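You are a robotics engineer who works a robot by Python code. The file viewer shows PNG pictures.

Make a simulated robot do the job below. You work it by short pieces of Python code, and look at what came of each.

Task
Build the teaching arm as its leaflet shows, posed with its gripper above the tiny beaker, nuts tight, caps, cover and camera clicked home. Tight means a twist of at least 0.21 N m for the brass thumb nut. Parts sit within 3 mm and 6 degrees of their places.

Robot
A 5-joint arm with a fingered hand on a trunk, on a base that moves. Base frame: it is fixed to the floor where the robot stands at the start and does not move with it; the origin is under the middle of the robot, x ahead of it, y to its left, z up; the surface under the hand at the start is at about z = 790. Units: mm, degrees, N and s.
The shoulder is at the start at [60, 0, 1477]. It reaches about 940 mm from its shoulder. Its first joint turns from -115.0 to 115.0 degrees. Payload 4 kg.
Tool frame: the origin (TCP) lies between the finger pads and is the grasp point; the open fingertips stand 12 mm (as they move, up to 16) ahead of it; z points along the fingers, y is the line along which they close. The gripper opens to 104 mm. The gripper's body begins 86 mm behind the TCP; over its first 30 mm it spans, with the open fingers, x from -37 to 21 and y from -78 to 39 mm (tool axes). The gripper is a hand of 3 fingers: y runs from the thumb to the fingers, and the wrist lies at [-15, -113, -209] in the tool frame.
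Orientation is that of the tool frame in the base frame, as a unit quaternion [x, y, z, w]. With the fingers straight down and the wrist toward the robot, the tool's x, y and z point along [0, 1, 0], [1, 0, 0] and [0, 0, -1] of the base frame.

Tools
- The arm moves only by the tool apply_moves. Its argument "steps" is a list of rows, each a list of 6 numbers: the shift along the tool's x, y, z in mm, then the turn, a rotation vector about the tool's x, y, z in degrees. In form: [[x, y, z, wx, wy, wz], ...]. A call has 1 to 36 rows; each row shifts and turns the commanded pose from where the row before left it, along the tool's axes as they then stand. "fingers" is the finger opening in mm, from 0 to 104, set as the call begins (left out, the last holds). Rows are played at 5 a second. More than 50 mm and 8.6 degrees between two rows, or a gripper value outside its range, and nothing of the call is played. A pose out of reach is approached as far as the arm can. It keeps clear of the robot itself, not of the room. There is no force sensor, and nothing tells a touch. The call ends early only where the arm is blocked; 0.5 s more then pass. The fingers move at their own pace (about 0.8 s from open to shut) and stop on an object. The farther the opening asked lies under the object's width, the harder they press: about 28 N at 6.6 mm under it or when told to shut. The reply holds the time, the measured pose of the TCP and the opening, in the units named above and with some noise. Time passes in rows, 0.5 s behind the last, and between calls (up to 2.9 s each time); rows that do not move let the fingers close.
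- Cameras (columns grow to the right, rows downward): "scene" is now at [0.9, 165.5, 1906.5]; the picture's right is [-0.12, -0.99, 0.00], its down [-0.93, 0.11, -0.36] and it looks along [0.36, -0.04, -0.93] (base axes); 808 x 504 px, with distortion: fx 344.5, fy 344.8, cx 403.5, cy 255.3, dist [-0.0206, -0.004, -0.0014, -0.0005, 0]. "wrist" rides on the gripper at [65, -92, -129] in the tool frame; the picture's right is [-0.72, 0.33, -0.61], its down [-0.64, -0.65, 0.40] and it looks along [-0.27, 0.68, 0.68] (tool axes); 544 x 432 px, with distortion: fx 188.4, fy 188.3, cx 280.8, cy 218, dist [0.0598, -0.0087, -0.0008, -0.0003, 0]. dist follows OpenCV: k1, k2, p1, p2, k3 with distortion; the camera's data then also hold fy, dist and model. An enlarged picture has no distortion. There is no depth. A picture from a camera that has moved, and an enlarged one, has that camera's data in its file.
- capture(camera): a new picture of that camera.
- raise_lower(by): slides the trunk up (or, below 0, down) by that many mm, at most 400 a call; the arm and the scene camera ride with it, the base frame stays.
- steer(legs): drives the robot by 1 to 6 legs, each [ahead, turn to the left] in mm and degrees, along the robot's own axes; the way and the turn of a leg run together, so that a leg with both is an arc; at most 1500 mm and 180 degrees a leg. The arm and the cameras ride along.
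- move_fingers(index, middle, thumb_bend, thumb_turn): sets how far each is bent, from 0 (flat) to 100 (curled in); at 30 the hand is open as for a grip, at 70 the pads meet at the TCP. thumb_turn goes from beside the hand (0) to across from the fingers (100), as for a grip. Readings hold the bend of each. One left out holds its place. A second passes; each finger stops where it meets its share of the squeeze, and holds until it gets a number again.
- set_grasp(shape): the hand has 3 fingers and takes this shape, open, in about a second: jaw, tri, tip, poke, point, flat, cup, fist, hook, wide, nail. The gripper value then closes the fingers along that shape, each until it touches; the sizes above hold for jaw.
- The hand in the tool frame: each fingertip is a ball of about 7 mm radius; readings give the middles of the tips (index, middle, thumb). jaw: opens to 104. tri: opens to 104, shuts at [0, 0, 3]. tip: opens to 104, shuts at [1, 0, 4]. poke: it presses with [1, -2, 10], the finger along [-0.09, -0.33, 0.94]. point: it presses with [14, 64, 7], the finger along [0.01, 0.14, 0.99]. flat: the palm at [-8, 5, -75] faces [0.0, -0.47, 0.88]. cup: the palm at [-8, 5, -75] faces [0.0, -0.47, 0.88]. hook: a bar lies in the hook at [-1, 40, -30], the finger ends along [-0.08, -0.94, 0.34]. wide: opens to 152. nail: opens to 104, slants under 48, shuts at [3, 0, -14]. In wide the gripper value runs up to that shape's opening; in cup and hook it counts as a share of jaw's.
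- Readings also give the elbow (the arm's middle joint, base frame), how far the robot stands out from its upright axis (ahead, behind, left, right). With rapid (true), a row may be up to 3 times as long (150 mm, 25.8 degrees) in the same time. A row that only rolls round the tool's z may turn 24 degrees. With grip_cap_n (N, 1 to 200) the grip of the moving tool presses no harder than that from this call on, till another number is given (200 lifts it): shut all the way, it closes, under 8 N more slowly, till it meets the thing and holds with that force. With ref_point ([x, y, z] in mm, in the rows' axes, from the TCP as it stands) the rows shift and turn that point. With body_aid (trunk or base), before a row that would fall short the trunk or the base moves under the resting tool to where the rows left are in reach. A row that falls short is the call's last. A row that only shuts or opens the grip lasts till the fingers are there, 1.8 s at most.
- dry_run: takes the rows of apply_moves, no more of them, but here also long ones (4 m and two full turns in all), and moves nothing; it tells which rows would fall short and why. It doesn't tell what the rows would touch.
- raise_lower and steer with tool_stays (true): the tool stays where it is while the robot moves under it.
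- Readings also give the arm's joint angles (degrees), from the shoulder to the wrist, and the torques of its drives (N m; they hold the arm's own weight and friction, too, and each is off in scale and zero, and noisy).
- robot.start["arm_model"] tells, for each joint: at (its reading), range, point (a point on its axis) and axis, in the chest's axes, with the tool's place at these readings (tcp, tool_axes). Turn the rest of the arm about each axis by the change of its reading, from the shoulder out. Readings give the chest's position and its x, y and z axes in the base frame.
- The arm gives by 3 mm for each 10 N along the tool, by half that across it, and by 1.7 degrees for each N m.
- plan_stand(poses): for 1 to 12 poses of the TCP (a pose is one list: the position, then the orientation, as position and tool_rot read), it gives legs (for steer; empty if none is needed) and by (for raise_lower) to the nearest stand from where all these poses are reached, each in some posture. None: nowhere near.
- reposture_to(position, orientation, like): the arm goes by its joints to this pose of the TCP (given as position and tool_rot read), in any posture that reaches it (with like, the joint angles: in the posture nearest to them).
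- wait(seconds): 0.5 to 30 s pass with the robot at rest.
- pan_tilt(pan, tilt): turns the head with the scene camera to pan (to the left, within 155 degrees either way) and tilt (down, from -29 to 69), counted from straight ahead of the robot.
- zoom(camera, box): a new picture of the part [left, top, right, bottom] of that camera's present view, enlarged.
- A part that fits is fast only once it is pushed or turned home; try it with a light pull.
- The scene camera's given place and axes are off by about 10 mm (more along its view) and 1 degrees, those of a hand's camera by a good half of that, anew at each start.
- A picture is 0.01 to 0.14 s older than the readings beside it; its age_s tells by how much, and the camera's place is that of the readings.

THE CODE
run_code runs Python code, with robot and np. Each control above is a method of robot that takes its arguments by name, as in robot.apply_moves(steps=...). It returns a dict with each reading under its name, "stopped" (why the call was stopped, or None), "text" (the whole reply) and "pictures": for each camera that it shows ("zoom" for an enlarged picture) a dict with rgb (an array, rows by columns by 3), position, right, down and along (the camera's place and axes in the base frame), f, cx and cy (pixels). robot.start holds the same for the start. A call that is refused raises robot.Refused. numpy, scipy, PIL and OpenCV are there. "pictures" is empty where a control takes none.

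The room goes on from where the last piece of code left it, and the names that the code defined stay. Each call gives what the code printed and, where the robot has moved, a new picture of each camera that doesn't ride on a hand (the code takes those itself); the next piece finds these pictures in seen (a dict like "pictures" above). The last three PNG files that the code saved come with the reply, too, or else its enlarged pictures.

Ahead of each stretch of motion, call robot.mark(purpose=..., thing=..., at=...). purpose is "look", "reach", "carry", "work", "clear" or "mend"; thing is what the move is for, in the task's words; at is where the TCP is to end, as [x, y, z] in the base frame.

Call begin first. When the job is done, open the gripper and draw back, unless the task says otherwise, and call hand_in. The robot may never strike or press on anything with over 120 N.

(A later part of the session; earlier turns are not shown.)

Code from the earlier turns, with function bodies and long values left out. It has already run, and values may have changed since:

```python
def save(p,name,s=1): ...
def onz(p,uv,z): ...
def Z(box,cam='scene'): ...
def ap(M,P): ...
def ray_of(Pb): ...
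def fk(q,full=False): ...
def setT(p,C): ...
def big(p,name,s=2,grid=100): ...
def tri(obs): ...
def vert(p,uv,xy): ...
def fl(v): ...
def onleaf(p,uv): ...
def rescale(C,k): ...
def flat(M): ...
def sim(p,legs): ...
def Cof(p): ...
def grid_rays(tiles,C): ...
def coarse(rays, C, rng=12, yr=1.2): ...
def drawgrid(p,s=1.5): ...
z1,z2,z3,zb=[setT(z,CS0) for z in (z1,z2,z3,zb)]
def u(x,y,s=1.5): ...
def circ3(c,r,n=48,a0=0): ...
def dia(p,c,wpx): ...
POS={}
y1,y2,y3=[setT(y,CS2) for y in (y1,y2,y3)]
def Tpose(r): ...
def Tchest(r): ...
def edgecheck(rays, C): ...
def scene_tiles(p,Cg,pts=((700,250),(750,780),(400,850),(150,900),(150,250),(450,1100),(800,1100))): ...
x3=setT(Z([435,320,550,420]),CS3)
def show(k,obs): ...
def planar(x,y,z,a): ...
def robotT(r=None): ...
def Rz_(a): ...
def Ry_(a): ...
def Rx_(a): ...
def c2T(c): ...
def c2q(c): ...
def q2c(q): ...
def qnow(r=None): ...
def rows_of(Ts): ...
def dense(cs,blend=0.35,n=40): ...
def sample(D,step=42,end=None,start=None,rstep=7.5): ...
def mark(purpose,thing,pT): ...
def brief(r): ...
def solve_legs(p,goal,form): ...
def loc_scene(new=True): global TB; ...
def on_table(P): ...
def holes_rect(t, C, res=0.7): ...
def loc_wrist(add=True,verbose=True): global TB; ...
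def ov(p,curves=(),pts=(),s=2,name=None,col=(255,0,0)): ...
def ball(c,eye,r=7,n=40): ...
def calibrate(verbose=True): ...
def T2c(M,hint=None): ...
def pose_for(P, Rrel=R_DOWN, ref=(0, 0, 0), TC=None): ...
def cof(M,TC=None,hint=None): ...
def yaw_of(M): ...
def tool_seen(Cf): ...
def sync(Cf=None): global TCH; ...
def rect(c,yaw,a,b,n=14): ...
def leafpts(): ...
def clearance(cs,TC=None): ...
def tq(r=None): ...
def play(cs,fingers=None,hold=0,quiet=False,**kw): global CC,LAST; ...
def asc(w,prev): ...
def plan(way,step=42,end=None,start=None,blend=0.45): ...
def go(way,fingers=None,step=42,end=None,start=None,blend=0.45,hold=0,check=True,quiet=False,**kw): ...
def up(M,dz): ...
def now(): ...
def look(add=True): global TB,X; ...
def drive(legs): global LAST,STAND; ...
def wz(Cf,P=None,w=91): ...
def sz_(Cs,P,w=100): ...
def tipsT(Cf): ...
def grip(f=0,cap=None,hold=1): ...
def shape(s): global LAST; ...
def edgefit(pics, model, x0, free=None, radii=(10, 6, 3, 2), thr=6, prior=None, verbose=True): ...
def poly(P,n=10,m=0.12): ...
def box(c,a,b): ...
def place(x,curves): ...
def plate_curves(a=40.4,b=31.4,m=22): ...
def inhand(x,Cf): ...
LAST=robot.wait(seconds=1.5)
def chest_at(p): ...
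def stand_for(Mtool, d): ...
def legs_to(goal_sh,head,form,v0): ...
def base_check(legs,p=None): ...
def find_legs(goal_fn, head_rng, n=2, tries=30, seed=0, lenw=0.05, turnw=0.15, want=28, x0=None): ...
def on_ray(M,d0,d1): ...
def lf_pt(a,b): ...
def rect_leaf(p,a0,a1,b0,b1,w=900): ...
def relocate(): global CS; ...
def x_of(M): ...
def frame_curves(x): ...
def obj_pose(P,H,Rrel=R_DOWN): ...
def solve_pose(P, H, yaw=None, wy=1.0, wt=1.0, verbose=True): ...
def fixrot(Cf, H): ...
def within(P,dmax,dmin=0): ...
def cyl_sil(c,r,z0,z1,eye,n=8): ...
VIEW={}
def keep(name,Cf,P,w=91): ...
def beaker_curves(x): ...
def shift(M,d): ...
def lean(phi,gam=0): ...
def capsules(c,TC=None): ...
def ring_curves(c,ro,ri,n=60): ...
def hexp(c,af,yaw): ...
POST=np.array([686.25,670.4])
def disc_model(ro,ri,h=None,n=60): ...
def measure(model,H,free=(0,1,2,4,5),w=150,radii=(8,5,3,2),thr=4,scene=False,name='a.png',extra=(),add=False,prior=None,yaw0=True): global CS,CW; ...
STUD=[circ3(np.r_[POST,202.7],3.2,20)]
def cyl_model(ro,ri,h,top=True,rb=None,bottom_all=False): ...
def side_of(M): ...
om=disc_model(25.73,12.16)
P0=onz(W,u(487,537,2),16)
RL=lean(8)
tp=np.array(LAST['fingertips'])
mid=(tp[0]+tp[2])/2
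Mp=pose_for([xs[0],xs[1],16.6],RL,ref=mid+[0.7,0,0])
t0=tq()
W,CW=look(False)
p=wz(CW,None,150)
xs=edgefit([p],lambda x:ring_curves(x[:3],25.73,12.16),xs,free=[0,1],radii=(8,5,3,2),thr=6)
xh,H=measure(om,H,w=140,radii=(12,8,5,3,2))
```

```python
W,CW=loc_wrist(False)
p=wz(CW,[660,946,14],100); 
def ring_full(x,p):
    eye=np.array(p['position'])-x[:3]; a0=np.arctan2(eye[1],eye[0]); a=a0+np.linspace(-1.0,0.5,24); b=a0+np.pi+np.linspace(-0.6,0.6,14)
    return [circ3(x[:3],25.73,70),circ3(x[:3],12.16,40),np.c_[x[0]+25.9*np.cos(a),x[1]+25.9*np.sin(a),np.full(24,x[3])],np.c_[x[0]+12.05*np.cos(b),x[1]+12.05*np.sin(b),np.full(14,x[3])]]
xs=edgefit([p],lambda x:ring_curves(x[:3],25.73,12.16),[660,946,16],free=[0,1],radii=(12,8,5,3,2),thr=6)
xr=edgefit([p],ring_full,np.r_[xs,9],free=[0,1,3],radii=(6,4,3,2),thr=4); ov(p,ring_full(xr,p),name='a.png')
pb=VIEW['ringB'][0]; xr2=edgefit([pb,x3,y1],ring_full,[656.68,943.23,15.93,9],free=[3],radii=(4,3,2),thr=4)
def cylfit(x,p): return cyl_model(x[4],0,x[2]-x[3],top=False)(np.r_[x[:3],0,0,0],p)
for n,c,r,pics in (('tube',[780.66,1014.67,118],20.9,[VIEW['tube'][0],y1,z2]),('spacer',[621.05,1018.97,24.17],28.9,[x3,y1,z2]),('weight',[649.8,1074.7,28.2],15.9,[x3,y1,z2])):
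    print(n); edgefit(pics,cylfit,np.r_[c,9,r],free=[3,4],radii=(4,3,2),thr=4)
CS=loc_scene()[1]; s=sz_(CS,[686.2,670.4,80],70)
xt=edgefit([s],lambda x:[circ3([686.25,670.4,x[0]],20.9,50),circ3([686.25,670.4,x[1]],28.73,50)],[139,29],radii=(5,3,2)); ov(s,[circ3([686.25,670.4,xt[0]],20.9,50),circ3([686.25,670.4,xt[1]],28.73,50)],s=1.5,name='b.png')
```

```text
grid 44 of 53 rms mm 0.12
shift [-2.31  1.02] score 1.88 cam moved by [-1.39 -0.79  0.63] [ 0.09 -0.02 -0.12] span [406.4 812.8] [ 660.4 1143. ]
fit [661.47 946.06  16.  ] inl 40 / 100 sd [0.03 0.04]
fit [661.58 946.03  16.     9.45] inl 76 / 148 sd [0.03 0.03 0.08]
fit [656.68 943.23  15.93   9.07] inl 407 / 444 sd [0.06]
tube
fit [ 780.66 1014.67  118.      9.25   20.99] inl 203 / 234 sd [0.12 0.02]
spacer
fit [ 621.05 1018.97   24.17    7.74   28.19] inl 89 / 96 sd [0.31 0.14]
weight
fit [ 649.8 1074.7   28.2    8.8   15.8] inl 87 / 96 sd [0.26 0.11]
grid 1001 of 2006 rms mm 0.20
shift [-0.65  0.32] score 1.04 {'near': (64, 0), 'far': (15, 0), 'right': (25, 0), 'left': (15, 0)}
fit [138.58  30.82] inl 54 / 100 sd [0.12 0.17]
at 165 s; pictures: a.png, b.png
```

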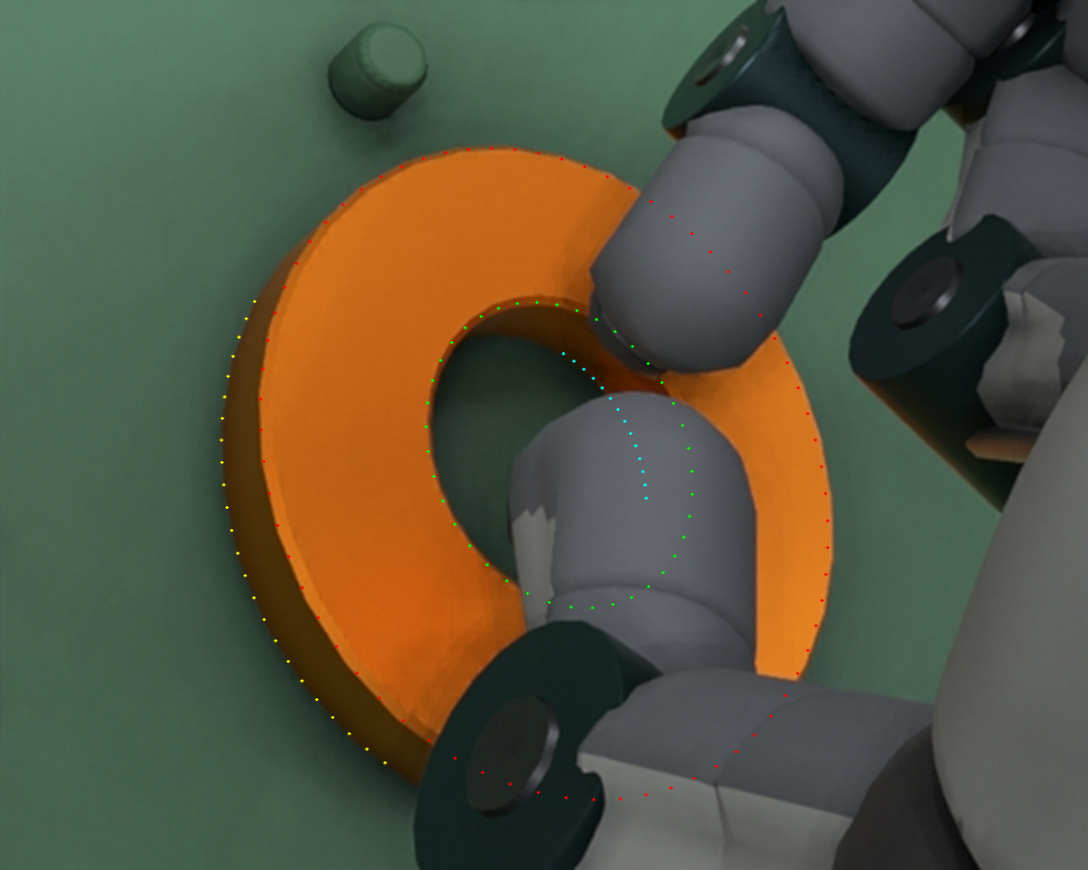

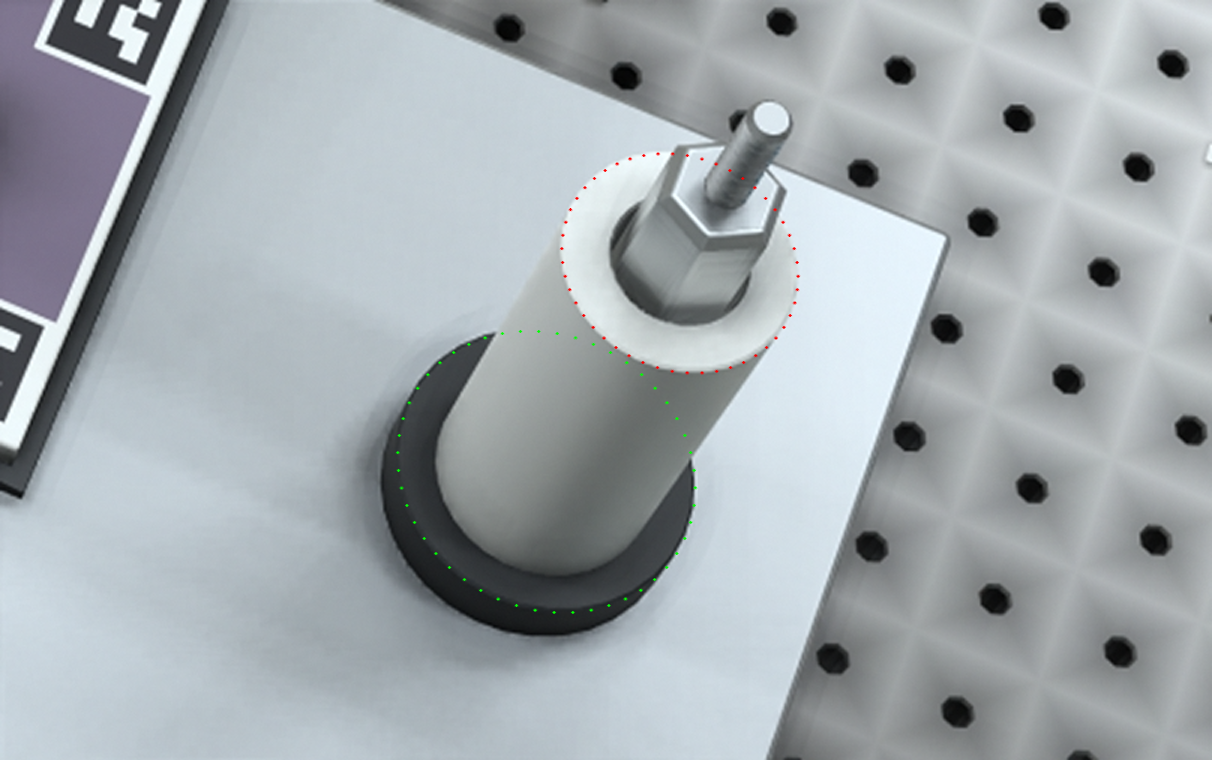

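```python
mark('mend','orange ring',[661.5,946,19])
go([up(now(),14)],step=10,start=8,end=8,check=False,quiet=True)
shape('jaw')
RL=lean(0,-0.9)
Mp=pose_for([xr[0],xr[1],18.2],RL,ref=(-1.5,-1.0,3.5))
go([up(Mp,10),Mp],fingers=57,step=8,start=4,end=2.5,check=False)
t0=tq(); W,CW=look(False); print(tipsT(CW))
grip(0,3,hold=4); print(tq()-t0)
W,CW=loc_wrist(False); print(tipsT(CW)); p=wz(CW,None,140); save(p,'b.png',2)
go([up(now(),-9)],step=4,start=3,end=2,check=False,hold=1); print(tq()-t0)
W,CW=loc_wrist(False); print(tipsT(CW)); p=wz(CW,None,140)
xs=edgefit([p],lambda x:ring_curves(x[:3],25.73,12.16),xr[:3],free=[0,1],radii=(12,8,5,3,2),thr=6)
ov(p,ring_curves(xs[:3],25.73,12.16)+[ball(c,CW[:3,3]) for c in tipsT(CW)],name='a.png'); H=inhand(np.r_[xs[:3],0,0,0],CW); print(H[:3,3])
```

```text
jaw t 166.8 gap 95.1 tips [[6.1, 55.1, 3.9], [-11.2, 56.6, 5.2], [0.7, -55.4, 2.7]]
t 168.5 rows 5 gap 56.4 dq [ 0.01  0.23 -0.17  0.14 -0.2 ] tq [ -0.19 -11.96  -0.49  -0.73   0.14] tips [[5.7, 34.3, 3.4], [-10.8, 34.8, 4.0], [-0.2, -35.9, 2.2]]
grid 17 of 29 rms mm 0.11
shift [0.28 0.35] score 1.37 cam moved by [ 0.35 -0.48 -0.55] [ 0.15 -0.07 -0.09] span [431.8 787.4] [ 660.4 1117.6]
sync shift [ 1.03 -2.32 -2.24] rot [ 0.15 -0.38  0.13]
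[[627.09 958.6   17.8 ]
 [635.45 972.84  17.3 ]
 [689.66 926.21  18.22]]
t 169.8 rows 4 gap 44.2 dq [ 0.01  0.23 -0.17  0.04 -0.2 ] tq [ -0.21 -12.25  -0.21  -0.69   0.07] tips [[6.0, 27.8, 3.6], [-10.8, 27.6, 4.3], [0.5, -32.1, 1.6]]
[-0.02 -0.29  0.28  0.04 -0.07]
grid 17 of 28 rms mm 0.26
shift [ 1.55 -0.24] score 1.15 cam moved by [ 0.41 -0.12 -0.37] [ 0.09 -0.09 -0.05] span [431.8 812.8] [ 660.4 1117.6]
[[632.32 955.2   17.83]
 [641.43 969.32  17.21]
 [685.98 927.96  19.13]]
t 170.8 rows 4 gap 44.5 dq [-0.09 -1.07  1.1   0.37  0.  ] tq [-1.83 -6.42  1.08  1.44 -0.17] tips [[6.3, 27.2, 4.2], [-10.9, 26.5, 4.7], [0.2, -32.7, 1.9]]
[-1.64  5.54  1.57  2.17 -0.31]
grid 17 of 28 rms mm 0.24
shift [ 1.12 -1.45] score 1.12 cam moved by [ 0.86 -0.82 -0.11] [ 0.11 -0.12 -0.  ] span [431.8 812.8] [ 660.4 1117.6]
[[631.47 955.03  16.25]
 [641.24 969.21  15.79]
 [685.39 928.2   17.95]]
fit [661.23 946.81  16.  ] inl 63 / 100 sd [0.04 0.03]
[-2.63 -2.36  4.17]
at 171 s; pictures: scene, b.png, a.png
```

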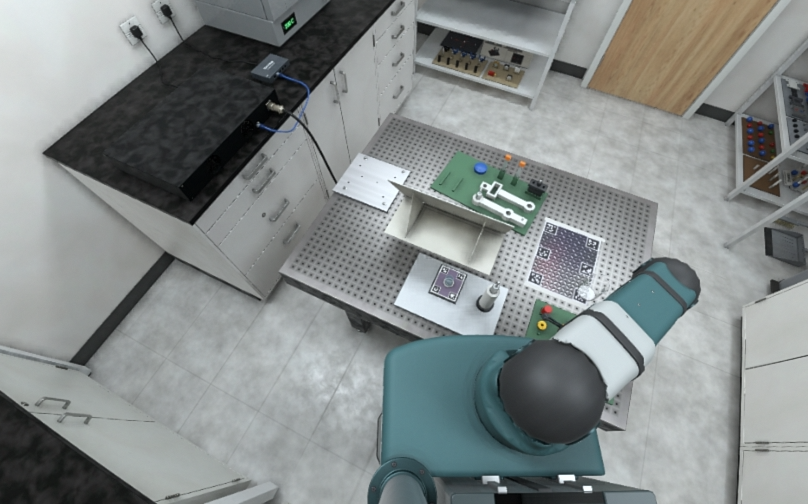

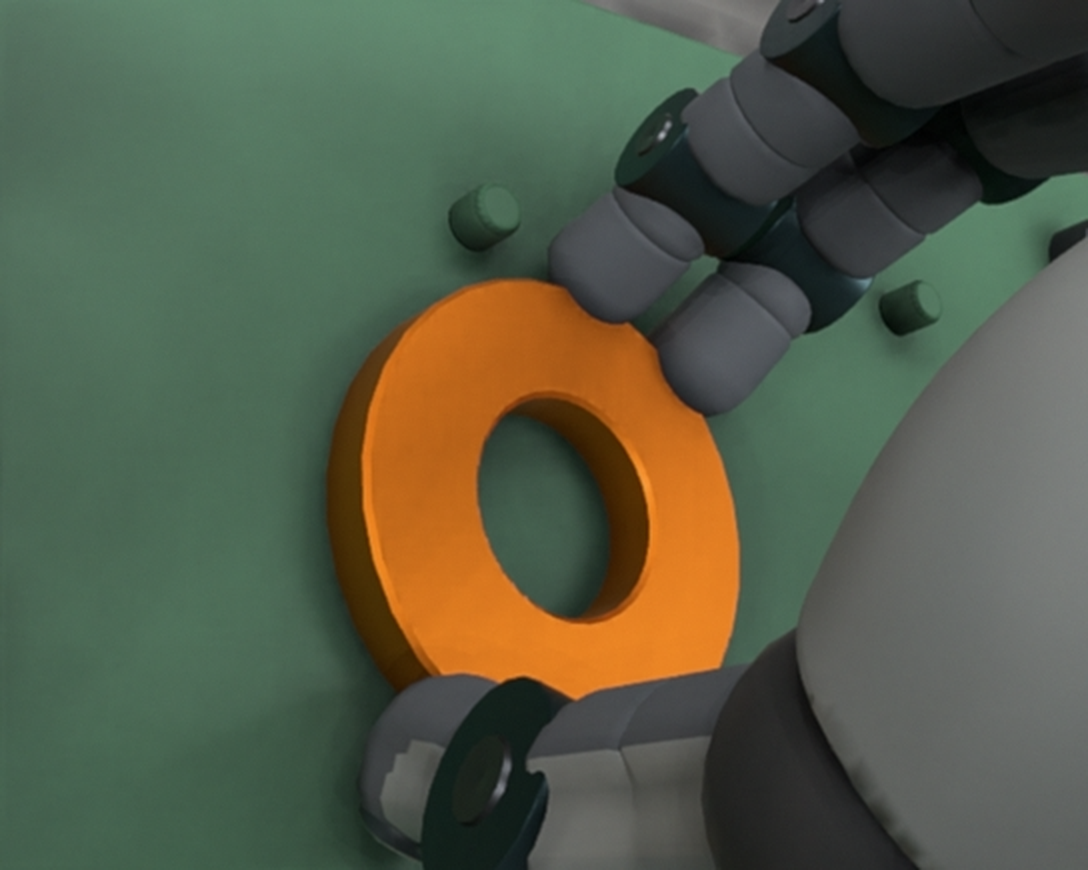

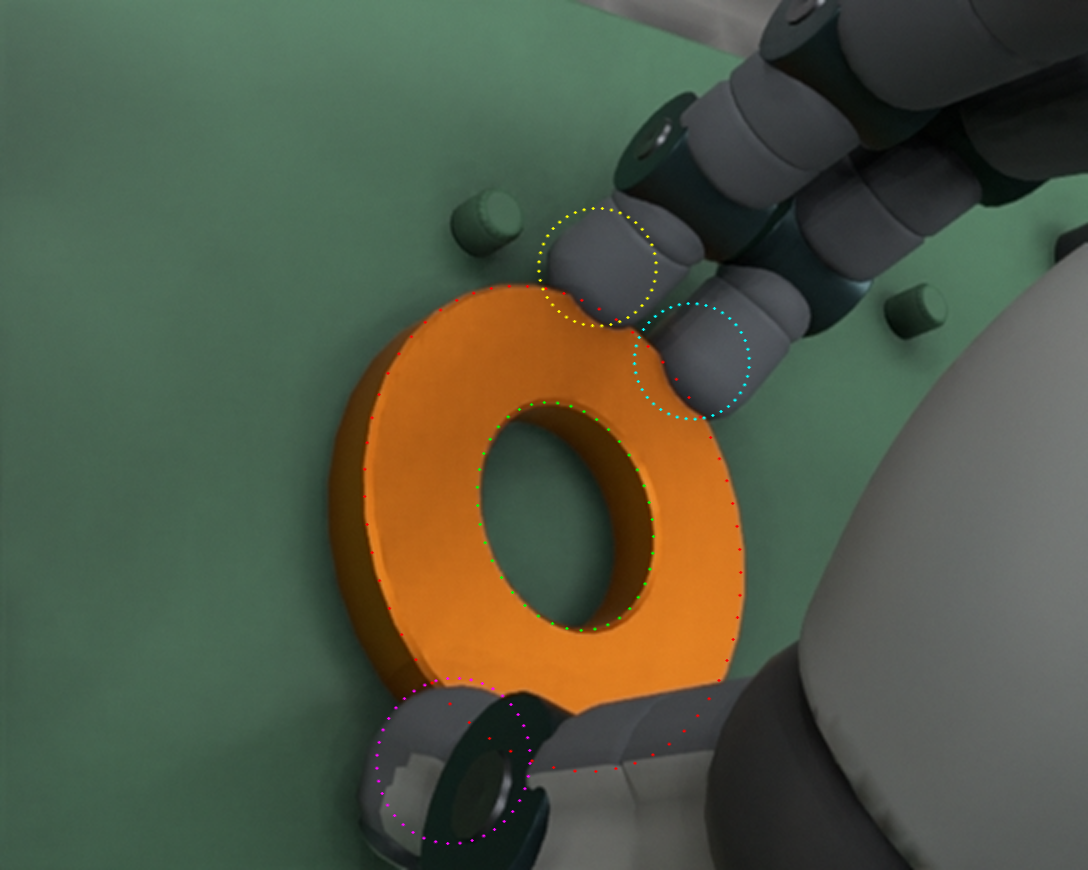

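```python
def held(lo):
    assert LAST['finger_gap']>lo, 'lost: gap %.1f'%LAST['finger_gap']
WB_=POS['washB'][:2]
Mq=pose_for(np.r_[WB_,29.5],RL,ref=H[:3,3])
go([up(now(),28),up(Mq,4),Mq],step=24,start=6,end=5,check=False,blend=0.3)
held(30)
xh,H1=measure(om,H,w=140,radii=(8,5,3,2),free=(0,1,2,4,5),name='b.png'); print(H1[:3,3])
LAST=robot.wait(seconds=2); print(LAST['finger_gap'],LAST['fingertips'])
xh,H2=measure(om,H1,w=140,radii=(12,8,5,3,2),free=(0,1,2,4,5)); print(H2[:3,3])
```

```text
t 172.6 rows 7 gap 43.9 dq [-0.07  0.04  0.1   0.16  0.1 ] tq [  0.42 -12.33  -0.76  -0.88   0.02] tips [[6.1, 28.5, 3.3], [-10.9, 26.5, 4.7], [0.8, -33.5, 2.6]]
grid 42 of 50 rms mm 0.13
shift [ 0.25 -1.16] score 1.80 cam moved by [-1.17 -1.23 -0.77] [ 0.09 -0.06 -0.08] span [ 381.  1041.4] [ 685.8 1143. ]
sync shift [ 0.79 -2.06 -1.69] rot [-0.18 -0.31 -0.11]
fit [ 704.73 1022.18   30.26  -11.23    1.01   -1.29] inl 71 / 100 sd [0.05 0.16 0.19 0.17 0.19]
[-2.29 -2.04  4.18]
43.9 [[6.1, 28.5, 3.3], [-10.9, 26.5, 4.7], [0.8, -33.5, 2.6]]
grid 42 of 50 rms mm 0.12
shift [ 0.31 -1.19] score 1.80 cam moved by [-0.98 -0.89 -0.9 ] [ 0.09 -0.04 -0.02] span [ 381.  1041.4] [ 685.8 1143. ]
sync shift [ 0.83 -1.43 -1.61] rot [-0.13 -0.29 -0.02]
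fit [ 704.85 1022.9    30.25  -11.14    1.13   -1.2 ] inl 72 / 100 sd [0.05 0.17 0.2  0.2  0.19]
[-2.33 -1.98  4.26]
at 175 s; pictures: scene, b.png, a.png
```

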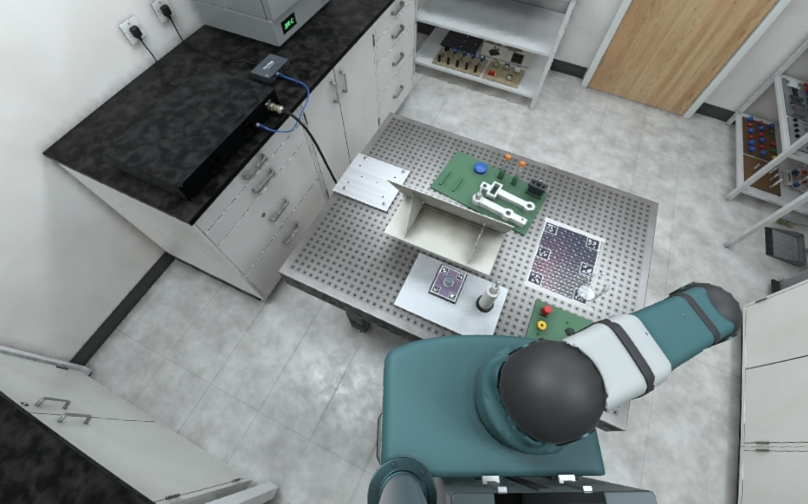

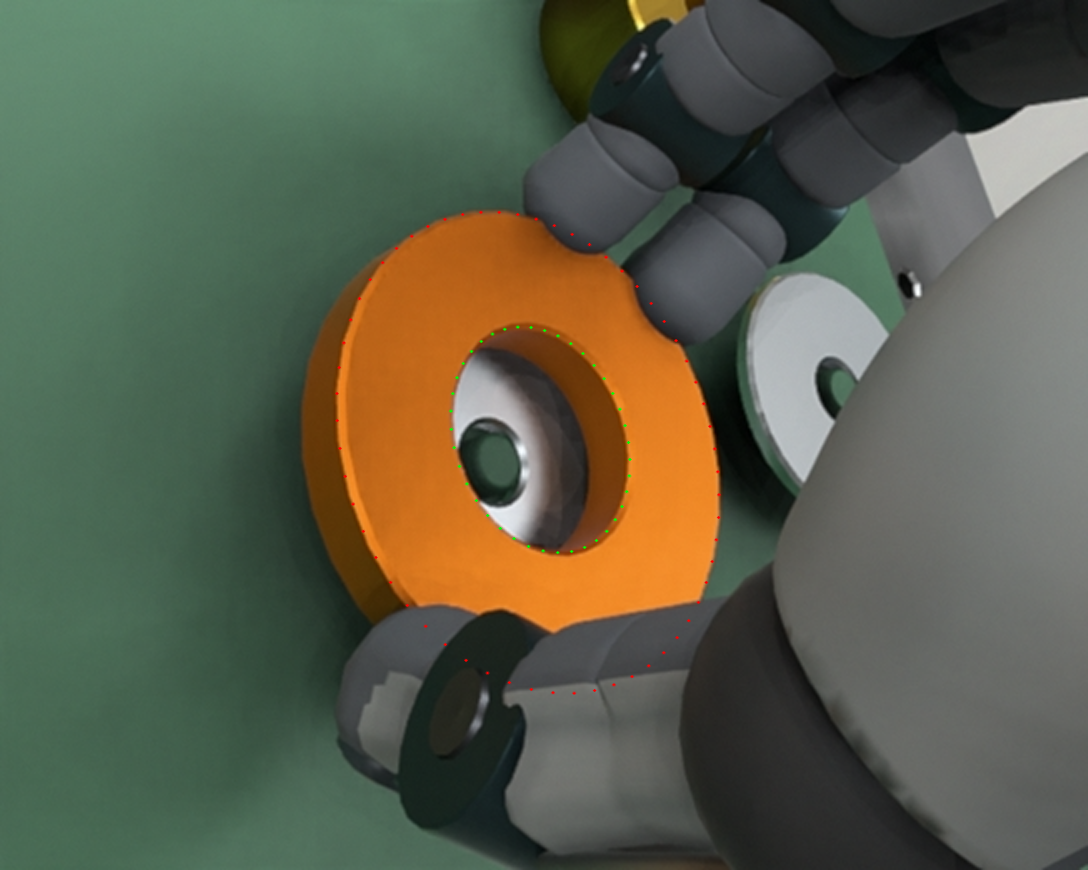

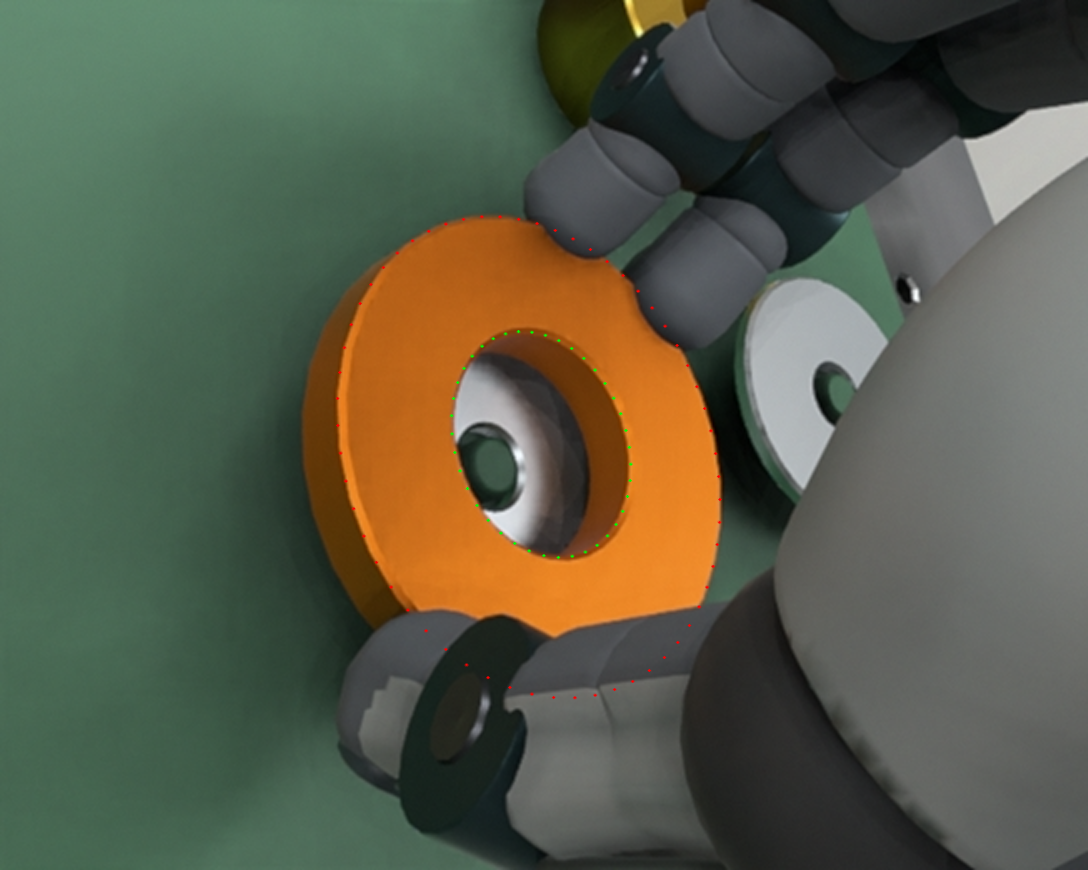

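```python
H=H2
mark('carry','orange ring',[686.2,670.4,150])
Mq=pose_for(np.r_[POST,203+8+6],RL,ref=H[:3,3])
M1=pose_for([700,950,130],RL); M2=pose_for([690,770,238],RL)
go([up(now(),40),M1,M2,up(Mq,16),Mq],start=8,end=5,hold=1,step=34)
held(40)
xh,H=measure(om,H,w=140,scene=True,extra=STUD,add=True); print(H[:3,3])
```

```text
clear {'leaflet': (111, 'palm'), 'post': (67, 'palm')}
t 178.5 rows 17 gap 0.0 dq [-0.18 -0.03  0.09  0.34  0.1 ] tq [  0.4  -10.69   0.74  -0.83   0.03] tips [[5.1, 2.6, 5.0], [-11.2, 2.8, 3.1], [0.0, -7.0, 2.9]]
Traceback (most recent call last):
  File "code78", line 7, in <module>
    held(40)
    ~~~~^^^^
  File "code77", line 3, in held
    assert LAST['finger_gap']>lo, 'lost: gap %.1f'%LAST['finger_gap']
           ^^^^^^^^^^^^^^^^^^^^^
AssertionError: lost: gap 0.0
at 178 s; pictures: scene
```

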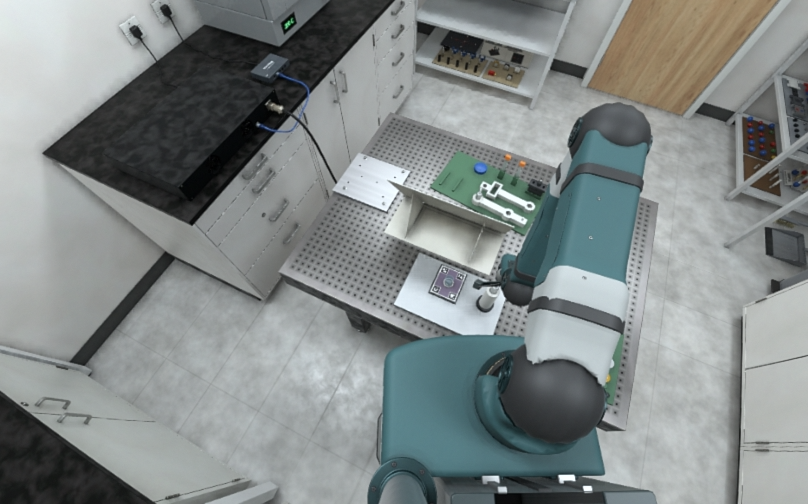

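```python
W,CW=look(); save(W,'a.png',2)
save(Z([500,270,660,440]),'b.png',1.5)
```

```text
grid 143 of 266 rms mm 0.29
shift [-0.77  0.59] score 1.25 cam moved by [-0.18 -0.02 -0.25] [ 0.05  0.06 -0.01] span [228.6 254. ] [ 838.2 1143. ]
sync shift [ 1.07 -1.37 -1.07] rot [ 0.11 -0.35  0.14]
at 178 s; pictures: a.png, b.png
```

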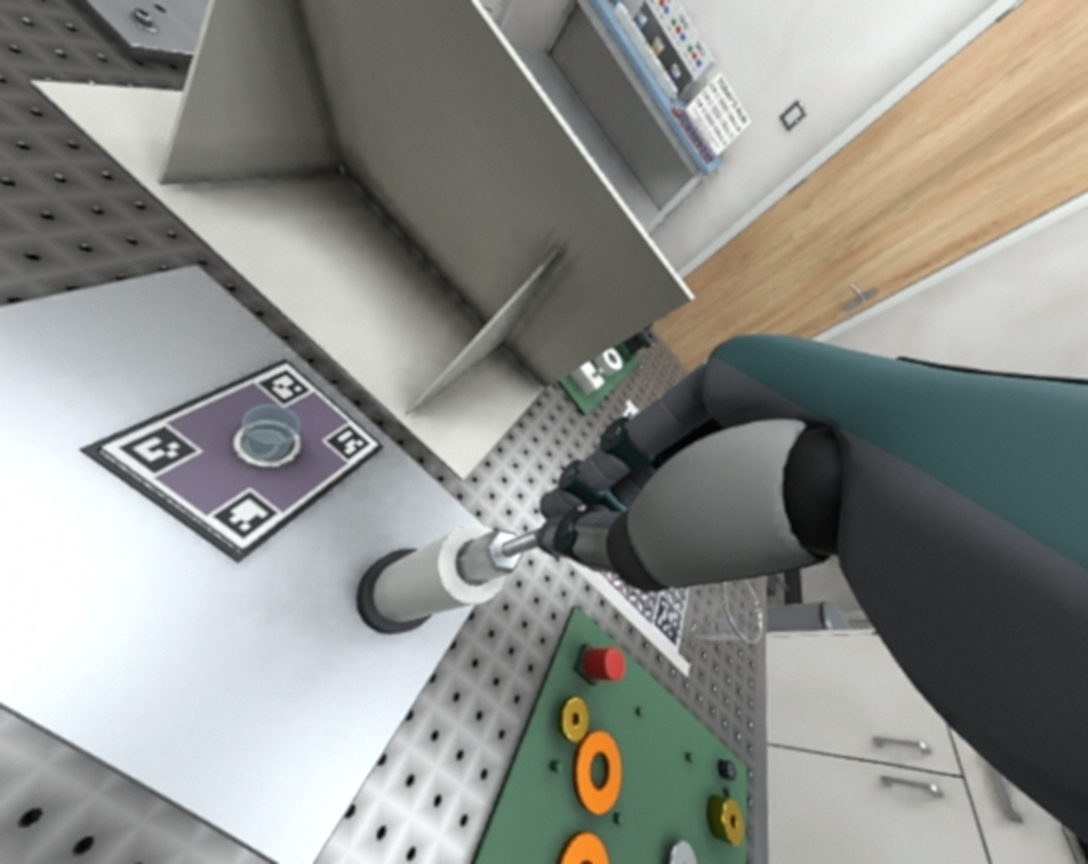

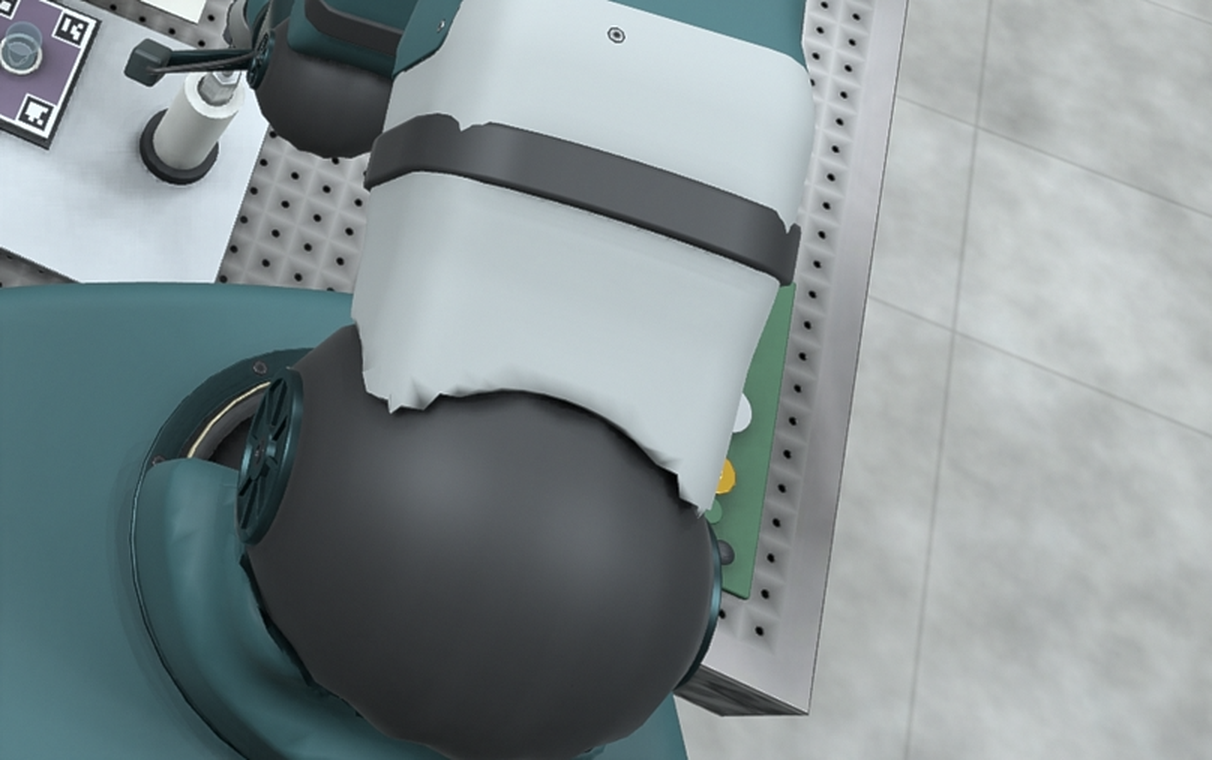

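```python
P0=onz(W,u(599,772,2),16); print(P0)
mark('mend','orange ring',[P0[0],P0[1],19])
Mp=pose_for([P0[0],P0[1],18.2],RL,ref=(-1.5,-1.0,3.5))
go([up(now(),22),pose_for([695,790,235],RL),up(Mp,130),up(Mp,45)],fingers=57,start=8,end=6,hold=1)
W,CW=look(); p=wz(CW,P0,200)
xs=edgefit([p],lambda x:ring_curves(x[:3],25.73,12.16),P0,free=[0,1],radii=(10,5,3,2),thr=6)
ov(p,ring_curves(xs[:3],25.73,12.16)+[circ3(POS[k],r,24) for k,r in (('nutB',15),('cam',13),('washB',18),('ringA',26),('weight',16),('capB',8))],name='a.png')
Mp=pose_for([xs[0],xs[1],18.2],RL,ref=(-1.5,-1.0,3.5)); tp=ap(Mp,LAST['fingertips']); print(tp,yaw_of(Mp))
SM={'nutB':15,'cam':13,'washB':18,'washA':18,'ringA':26,'weight':16,'capB':8,'capA':8,'nutA':15,'bigpeg1':10,'bigpeg2':10,'bigpeg3':10,'peg1':3.3,'peg2':3.3,'peg3':3.3,'peg4':3.3}
def tipclear(tp,skip=()):
    for t in tp:
        d={k:np.hypot(*(POS[k][:2]-t[:2]))-r for k,r in SM.items() if k not in skip}; k=min(d,key=d.get); print('tip',t.round(),k,'%.1f'%d[k])
tipclear(tp)
```

```text
[691.16 906.51  16.  ]
clear {'leaflet': (111, 'palm'), 'post': (67, 'palm')}
t 181.2 rows 12 gap 55.3 dq [-0.11  0.22  0.24 -0.35 -0.1 ] tq [  0.32 -11.07   0.33  -0.8    0.01] tips [[6.3, 35.3, 4.0], [-11.6, 34.2, 4.9], [0.4, -37.2, 2.5]]
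grid 61 of 79 rms mm 0.23
shift [2.06 0.53] score 1.68 cam moved by [ 0.6   0.9  -0.58] [-0.11 -0.05 -0.05] span [304.8 685.8] [ 762. 1143.]
sync shift [ 1.5  -1.47 -1.26] rot [ 0.09 -0.19  0.18]
fit [689.76 906.85  16.  ] inl 89 / 100 sd [0.05 0.05]
[[654.39 918.14  18.27]
 [664.23 933.13  17.35]
 [720.23 887.19  18.63]] 150.17131620052152
tip [654. 918.  18.] peg3 33.8
tip [664. 933.  17.] peg3 35.6
tip [720. 887.  19.] ringA 19.2
at 181 s; pictures: scene, a.png
```

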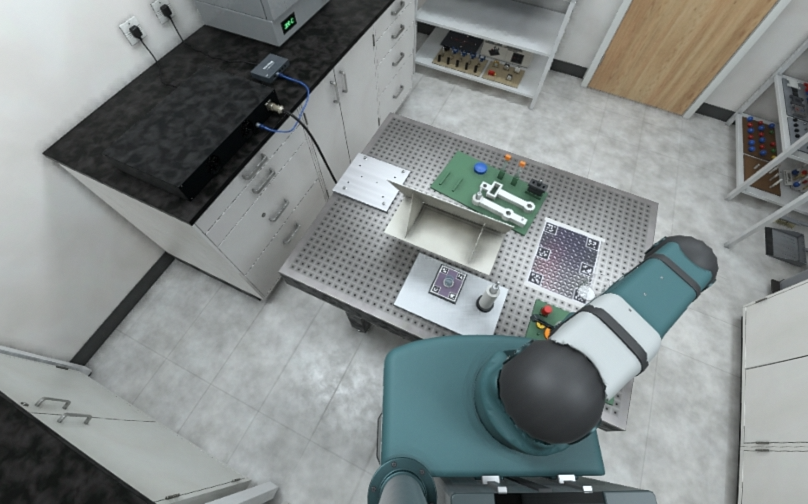

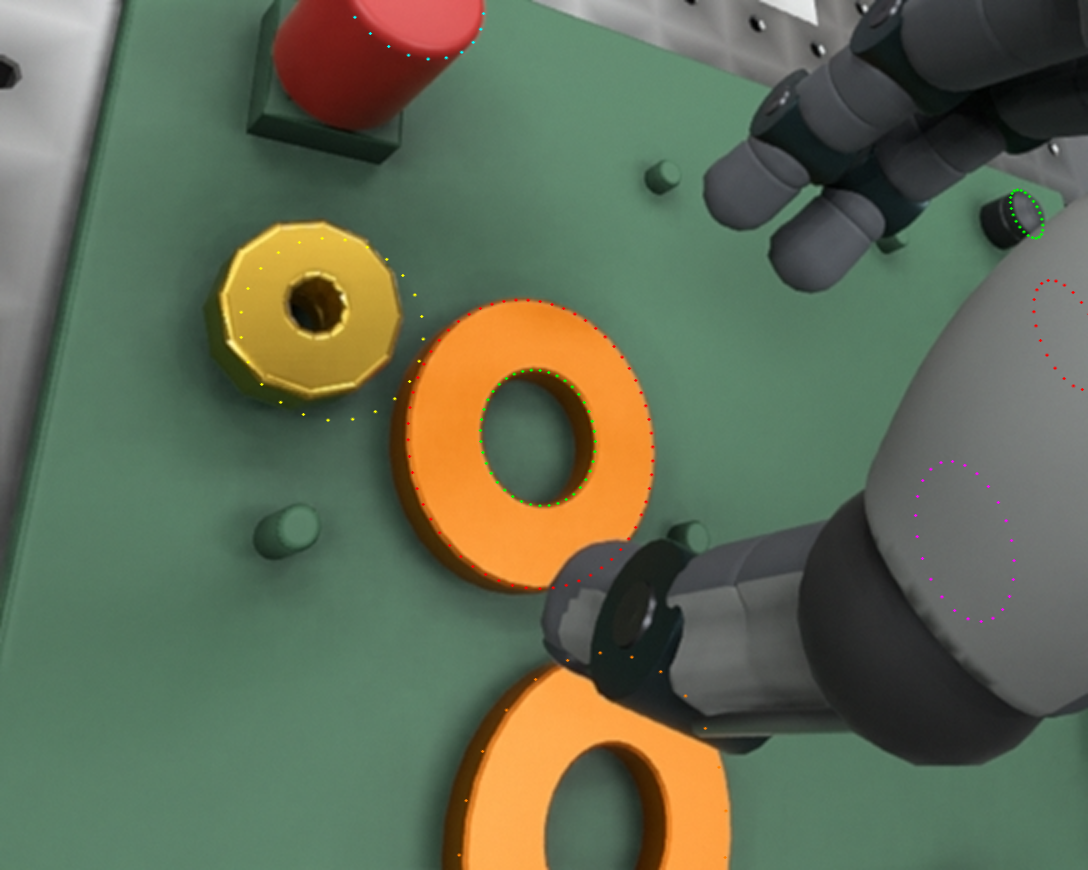

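```python
def ngon(c,R,n,yaw,m=4):
    a=np.radians(yaw)+np.arange(n)*2*np.pi/n; return poly(np.c_[c[0]+R*np.cos(a),c[1]+R*np.sin(a),np.full(n,c[2])],m,0.2)
P1=onz(p,u(311,309,2),22.2); xn=edgefit([p],lambda x:[circ3(x[:3],x[3],48)],np.r_[P1,14.4],free=[0,1,3],radii=(6,4,3)); POS['nutB']=xn[:3]; keep('nutB',CW,xn[:3],91)
go([Mp],step=16,start=8,end=3,check=False)
grip(0,3,hold=4)
go([up(now(),-7)],step=4,start=3,end=2,check=False)
W,CW=look(False); print(tipsT(CW)); p=wz(CW,None,140)
xs=edgefit([p],lambda x:ring_curves(x[:3],25.73,12.16),xs,free=[0,1],radii=(12,8,5,3,2),thr=6); H=inhand(np.r_[xs[:3],0,0,0],CW); print(H[:3,3])
sync(); TCH[:3,3]+=[1.2,-1.6,-1.3]
Mq=pose_for(np.r_[WB_,29],RL,ref=H[:3,3])
go([up(now(),25),up(Mq,4),Mq],step=13,start=5,end=4,check=False,blend=0.3)
held(40)
xh,H=measure(om,H,w=140,radii=(8,5,3,2),free=(0,1,2,4,5)); print(H[:3,3])
```

```text
fit [674.17 861.12  22.2   14.11] inl 46 / 48 sd [0.05 0.05 0.04]
t 182.6 rows 5 gap 55.3 dq [-0.    0.22  0.04 -0.26 -0.1 ] tq [ -0.23 -11.39   0.46  -0.84   0.08] tips [[6.3, 35.3, 4.0], [-11.6, 34.2, 4.9], [0.4, -37.2, 2.5]]
t 184.2 rows 4 gap 43.7 dq [-0.    0.12  0.14 -0.26 -0.  ] tq [ -0.26 -11.15   0.16  -0.63   0.07] tips [[5.8, 28.6, 4.3], [-11.3, 28.9, 3.8], [-0.4, -31.1, 3.6]]
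t 185.0 rows 3 gap 44.7 dq [-0.   -0.88  1.09  0.39  0.1 ] tq [-1.16 -7.02  0.33  0.89 -0.16] tips [[5.8, 28.6, 4.3], [-10.9, 28.2, 4.0], [-0.2, -32.7, 3.1]]
grid 30 of 37 rms mm 0.24
shift [-0.05 -0.71] score 1.63 cam moved by [-0.7  -0.54 -0.19] [ 0.03 -0.07 -0.03] span [457.2 736.6] [ 736.6 1066.8]
sync shift [-0.71  0.38  3.64] rot [-0.18 -0.52  0.02]
[[659.48 916.09  16.49]
 [668.13 930.38  16.81]
 [715.66 890.82  17.31]]
fit [689.29 906.68  16.  ] inl 56 / 100 sd [0.04 0.04]
[-0.86 -1.94  4.6 ]
t 188.0 rows 13 gap 43.3 dq [-0.08  0.02  0.    0.28 -0.1 ] tq [  0.6  -12.29  -0.35  -0.73  -0.02] tips [[5.8, 28.6, 4.3], [-10.6, 29.4, 4.0], [0.4, -31.4, 3.5]]
grid 47 of 57 rms mm 0.16
shift [-0.61 -2.28] score 1.69 cam moved by [-1.76 -1.49 -0.79] [-0.04  0.01 -0.01] span [381. 889.] [ 838.2 1143. ]
sync shift [ 1.4  -0.91 -1.39] rot [-0.05 -0.33  0.21]
fit [ 702.44 1024.05   28.77  -13.58   -0.22    0.13] inl 69 / 100 sd [0.06 0.21 0.25 0.19 0.23]
[ 0.25 -2.76  3.54]
at 188 s; pictures: scene, a.png
```

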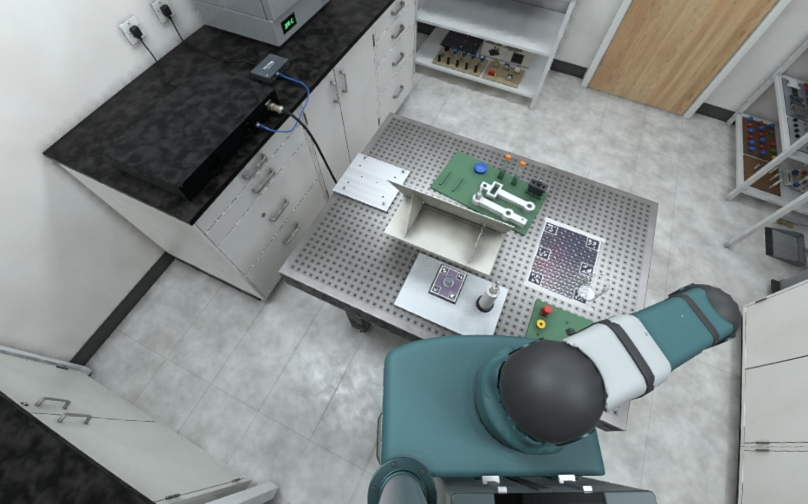

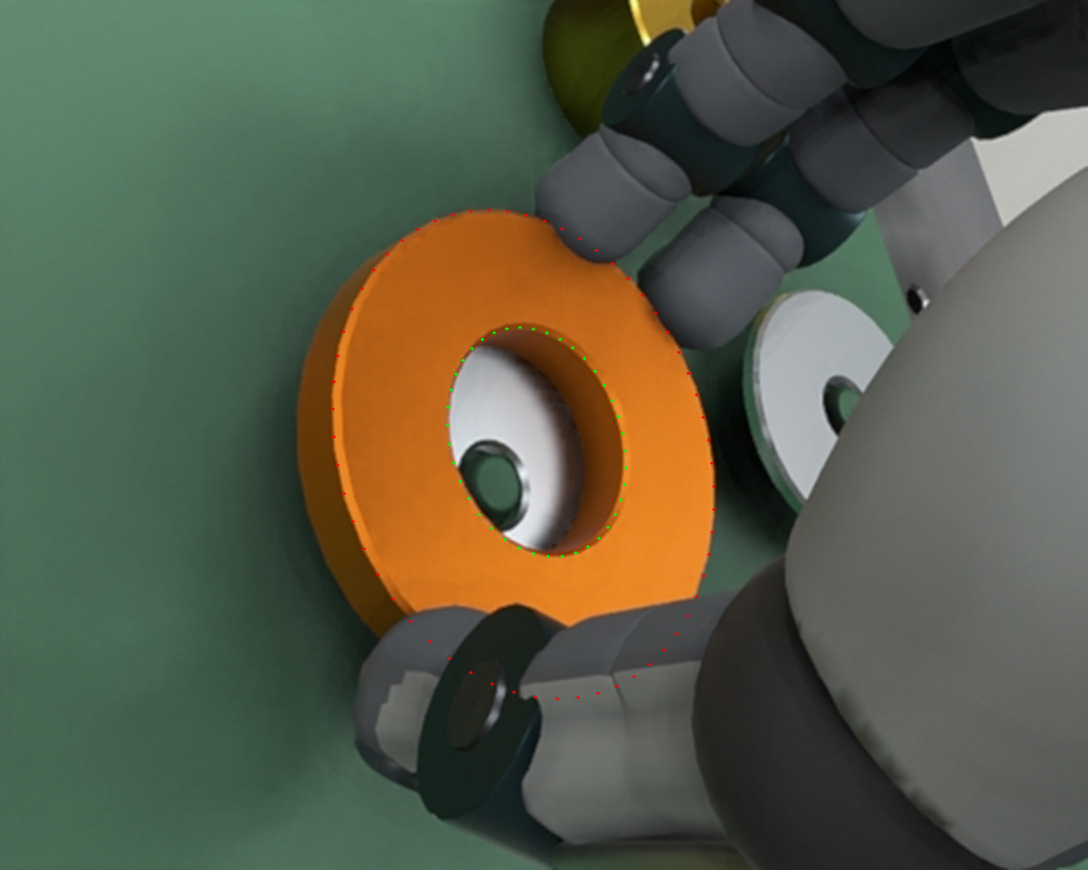

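```python
t0=tq()
go([shift(now(),[1.8,-0.4,-2]),shift(now(),[1.8,-0.4,-10])],step=3,start=2,end=2,check=False,hold=1); print(tq()-t0)
grip(0,8,hold=3)
W,CW=look(False); print(tipsT(CW)); p=wz(CW,None,140)
xs=edgefit([p],om,np.r_[WB_,26.5,0,0,0],free=[0,1,2,4,5],radii=(12,8,5,3,2),thr=6); H=inhand(xs,CW); print(H[:3,3]); ov(p,om(xs),name='a.png')
```

```text
t 189.1 rows 5 gap 42.8 dq [-0.04 -0.04  0.18  0.06 -0.17] tq [ -0.46 -11.93  -0.52  -0.59   0.07] tips [[5.8, 28.6, 4.3], [-10.7, 28.5, 2.4], [-0.5, -31.3, 3.0]]
[-1.06  0.36 -0.17  0.14  0.09]
t 190.0 rows 3 gap 42.0 dq [-0.04 -0.04  0.18  0.06 -0.17] tq [ -0.04 -12.02  -0.8   -0.64   0.12] tips [[6.7, 27.4, 3.6], [-10.7, 25.6, 2.6], [-1.2, -28.9, 2.7]]
grid 50 of 56 rms mm 0.22
shift [-2.74 -0.19] score 1.78 cam moved by [-1.46 -0.82  0.48] [-0.06  0.1   0.02] span [406.4 889. ] [ 838.2 1143. ]
sync shift [ 1.58 -1.07 -0.87] rot [-0.03 -0.29  0.23]
[[ 678.33 1040.04   19.44]
 [ 691.6  1051.42   20.49]
 [ 724.65 1007.06   19.72]]
fit [ 703.51 1023.34   28.42    0.     -0.2    -0.06] inl 76 / 100 sd [0.05 0.16 0.17 0.16 0.15]
[ 1.47 -2.25 -5.71]
at 190 s; pictures: scene, a.png
```

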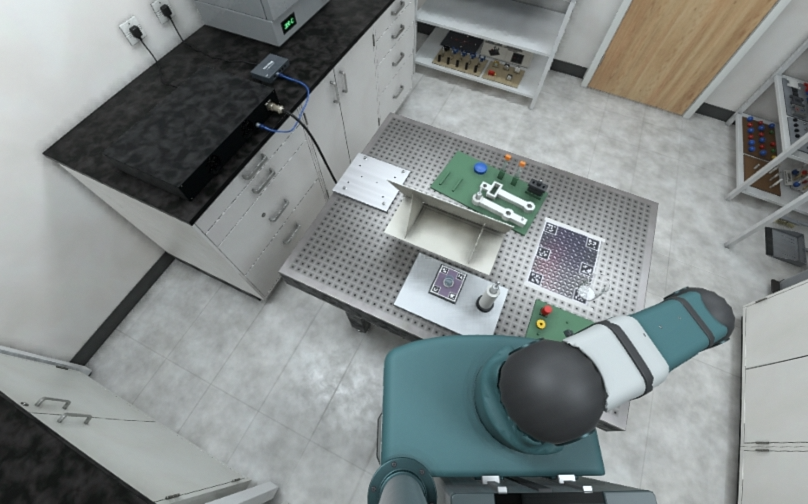

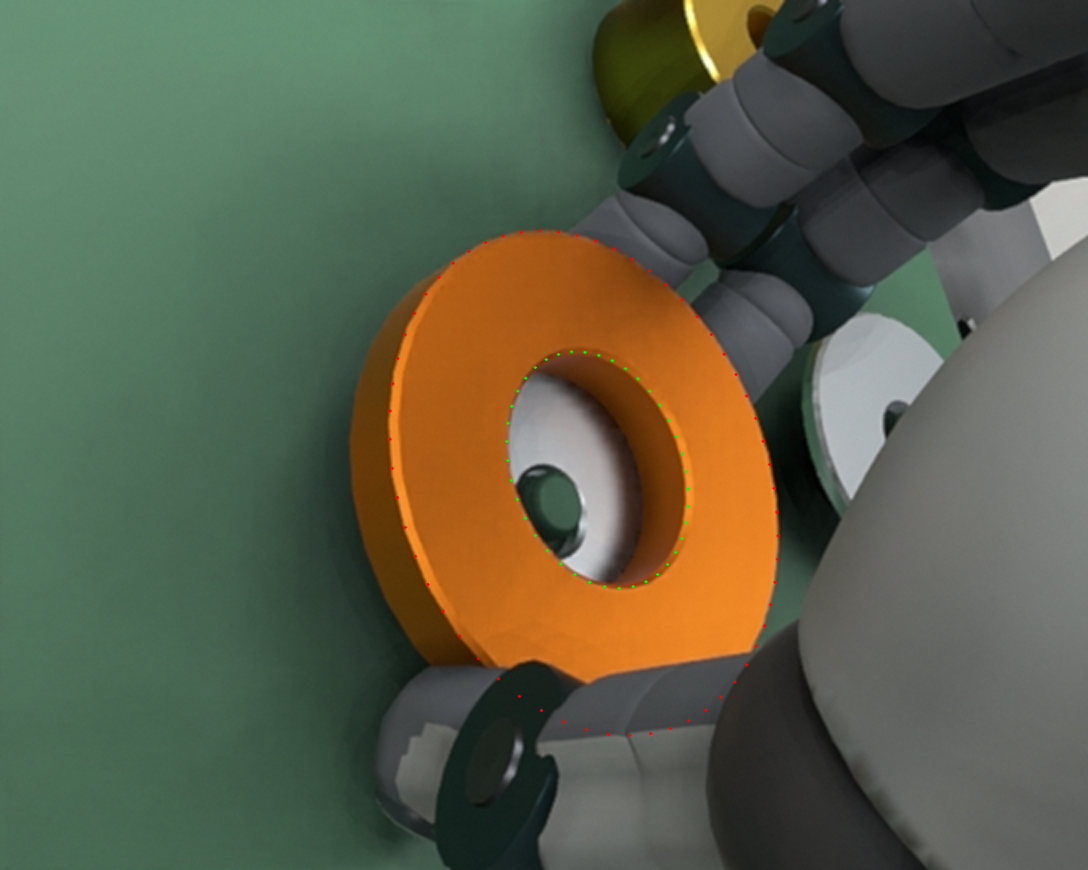

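```python
mark('carry','orange ring',[686.2,670.4,143])
Mq=pose_for(np.r_[POST,203+8+12],RL,ref=H[:3,3])
go([up(now(),40),M1,M2,up(Mq,14),Mq],start=6,end=5,hold=1,step=32)
held(38)
xh,H=measure(om,H,w=140,scene=True,extra=STUD,add=True); print(H[:3,3])
```

```text
clear {'leaflet': (110, 'palm'), 'post': (63, 'palm')}
t 194.0 rows 18 gap 41.5 dq [-0.26  0.23 -0.2   0.27  0.5 ] tq [ -0.28 -10.88   1.11  -0.83   0.14] tips [[6.4, 28.5, 4.0], [-10.7, 25.6, 2.6], [0.0, -30.1, 2.6]]
grid 124 of 210 rms mm 0.31
shift [1.06 0.27] score 1.23 cam moved by [ 0.6  -0.83 -0.9 ] [ 0.07  0.04 -0.12] span [127. 254.] [ 838.2 1143. ]
sync shift [ 1.24 -2.27 -2.12] rot [-0.12 -0.35 -0.09]
grid 688 of 1291 rms mm 0.21
shift [-0.65  0.39] score 1.13 {'near': (48, 0), 'far': (15, 0), 'right': (25, 0), 'left': (31, 0)}
fit [685.26 668.57 220.94  48.36   0.17  -0.93] inl 114 / 200 sd [0.1  0.04 0.14 0.16 0.17]
[ 1.53 -1.34 -4.91]
at 194 s; pictures: scene, a.png, b.png
```

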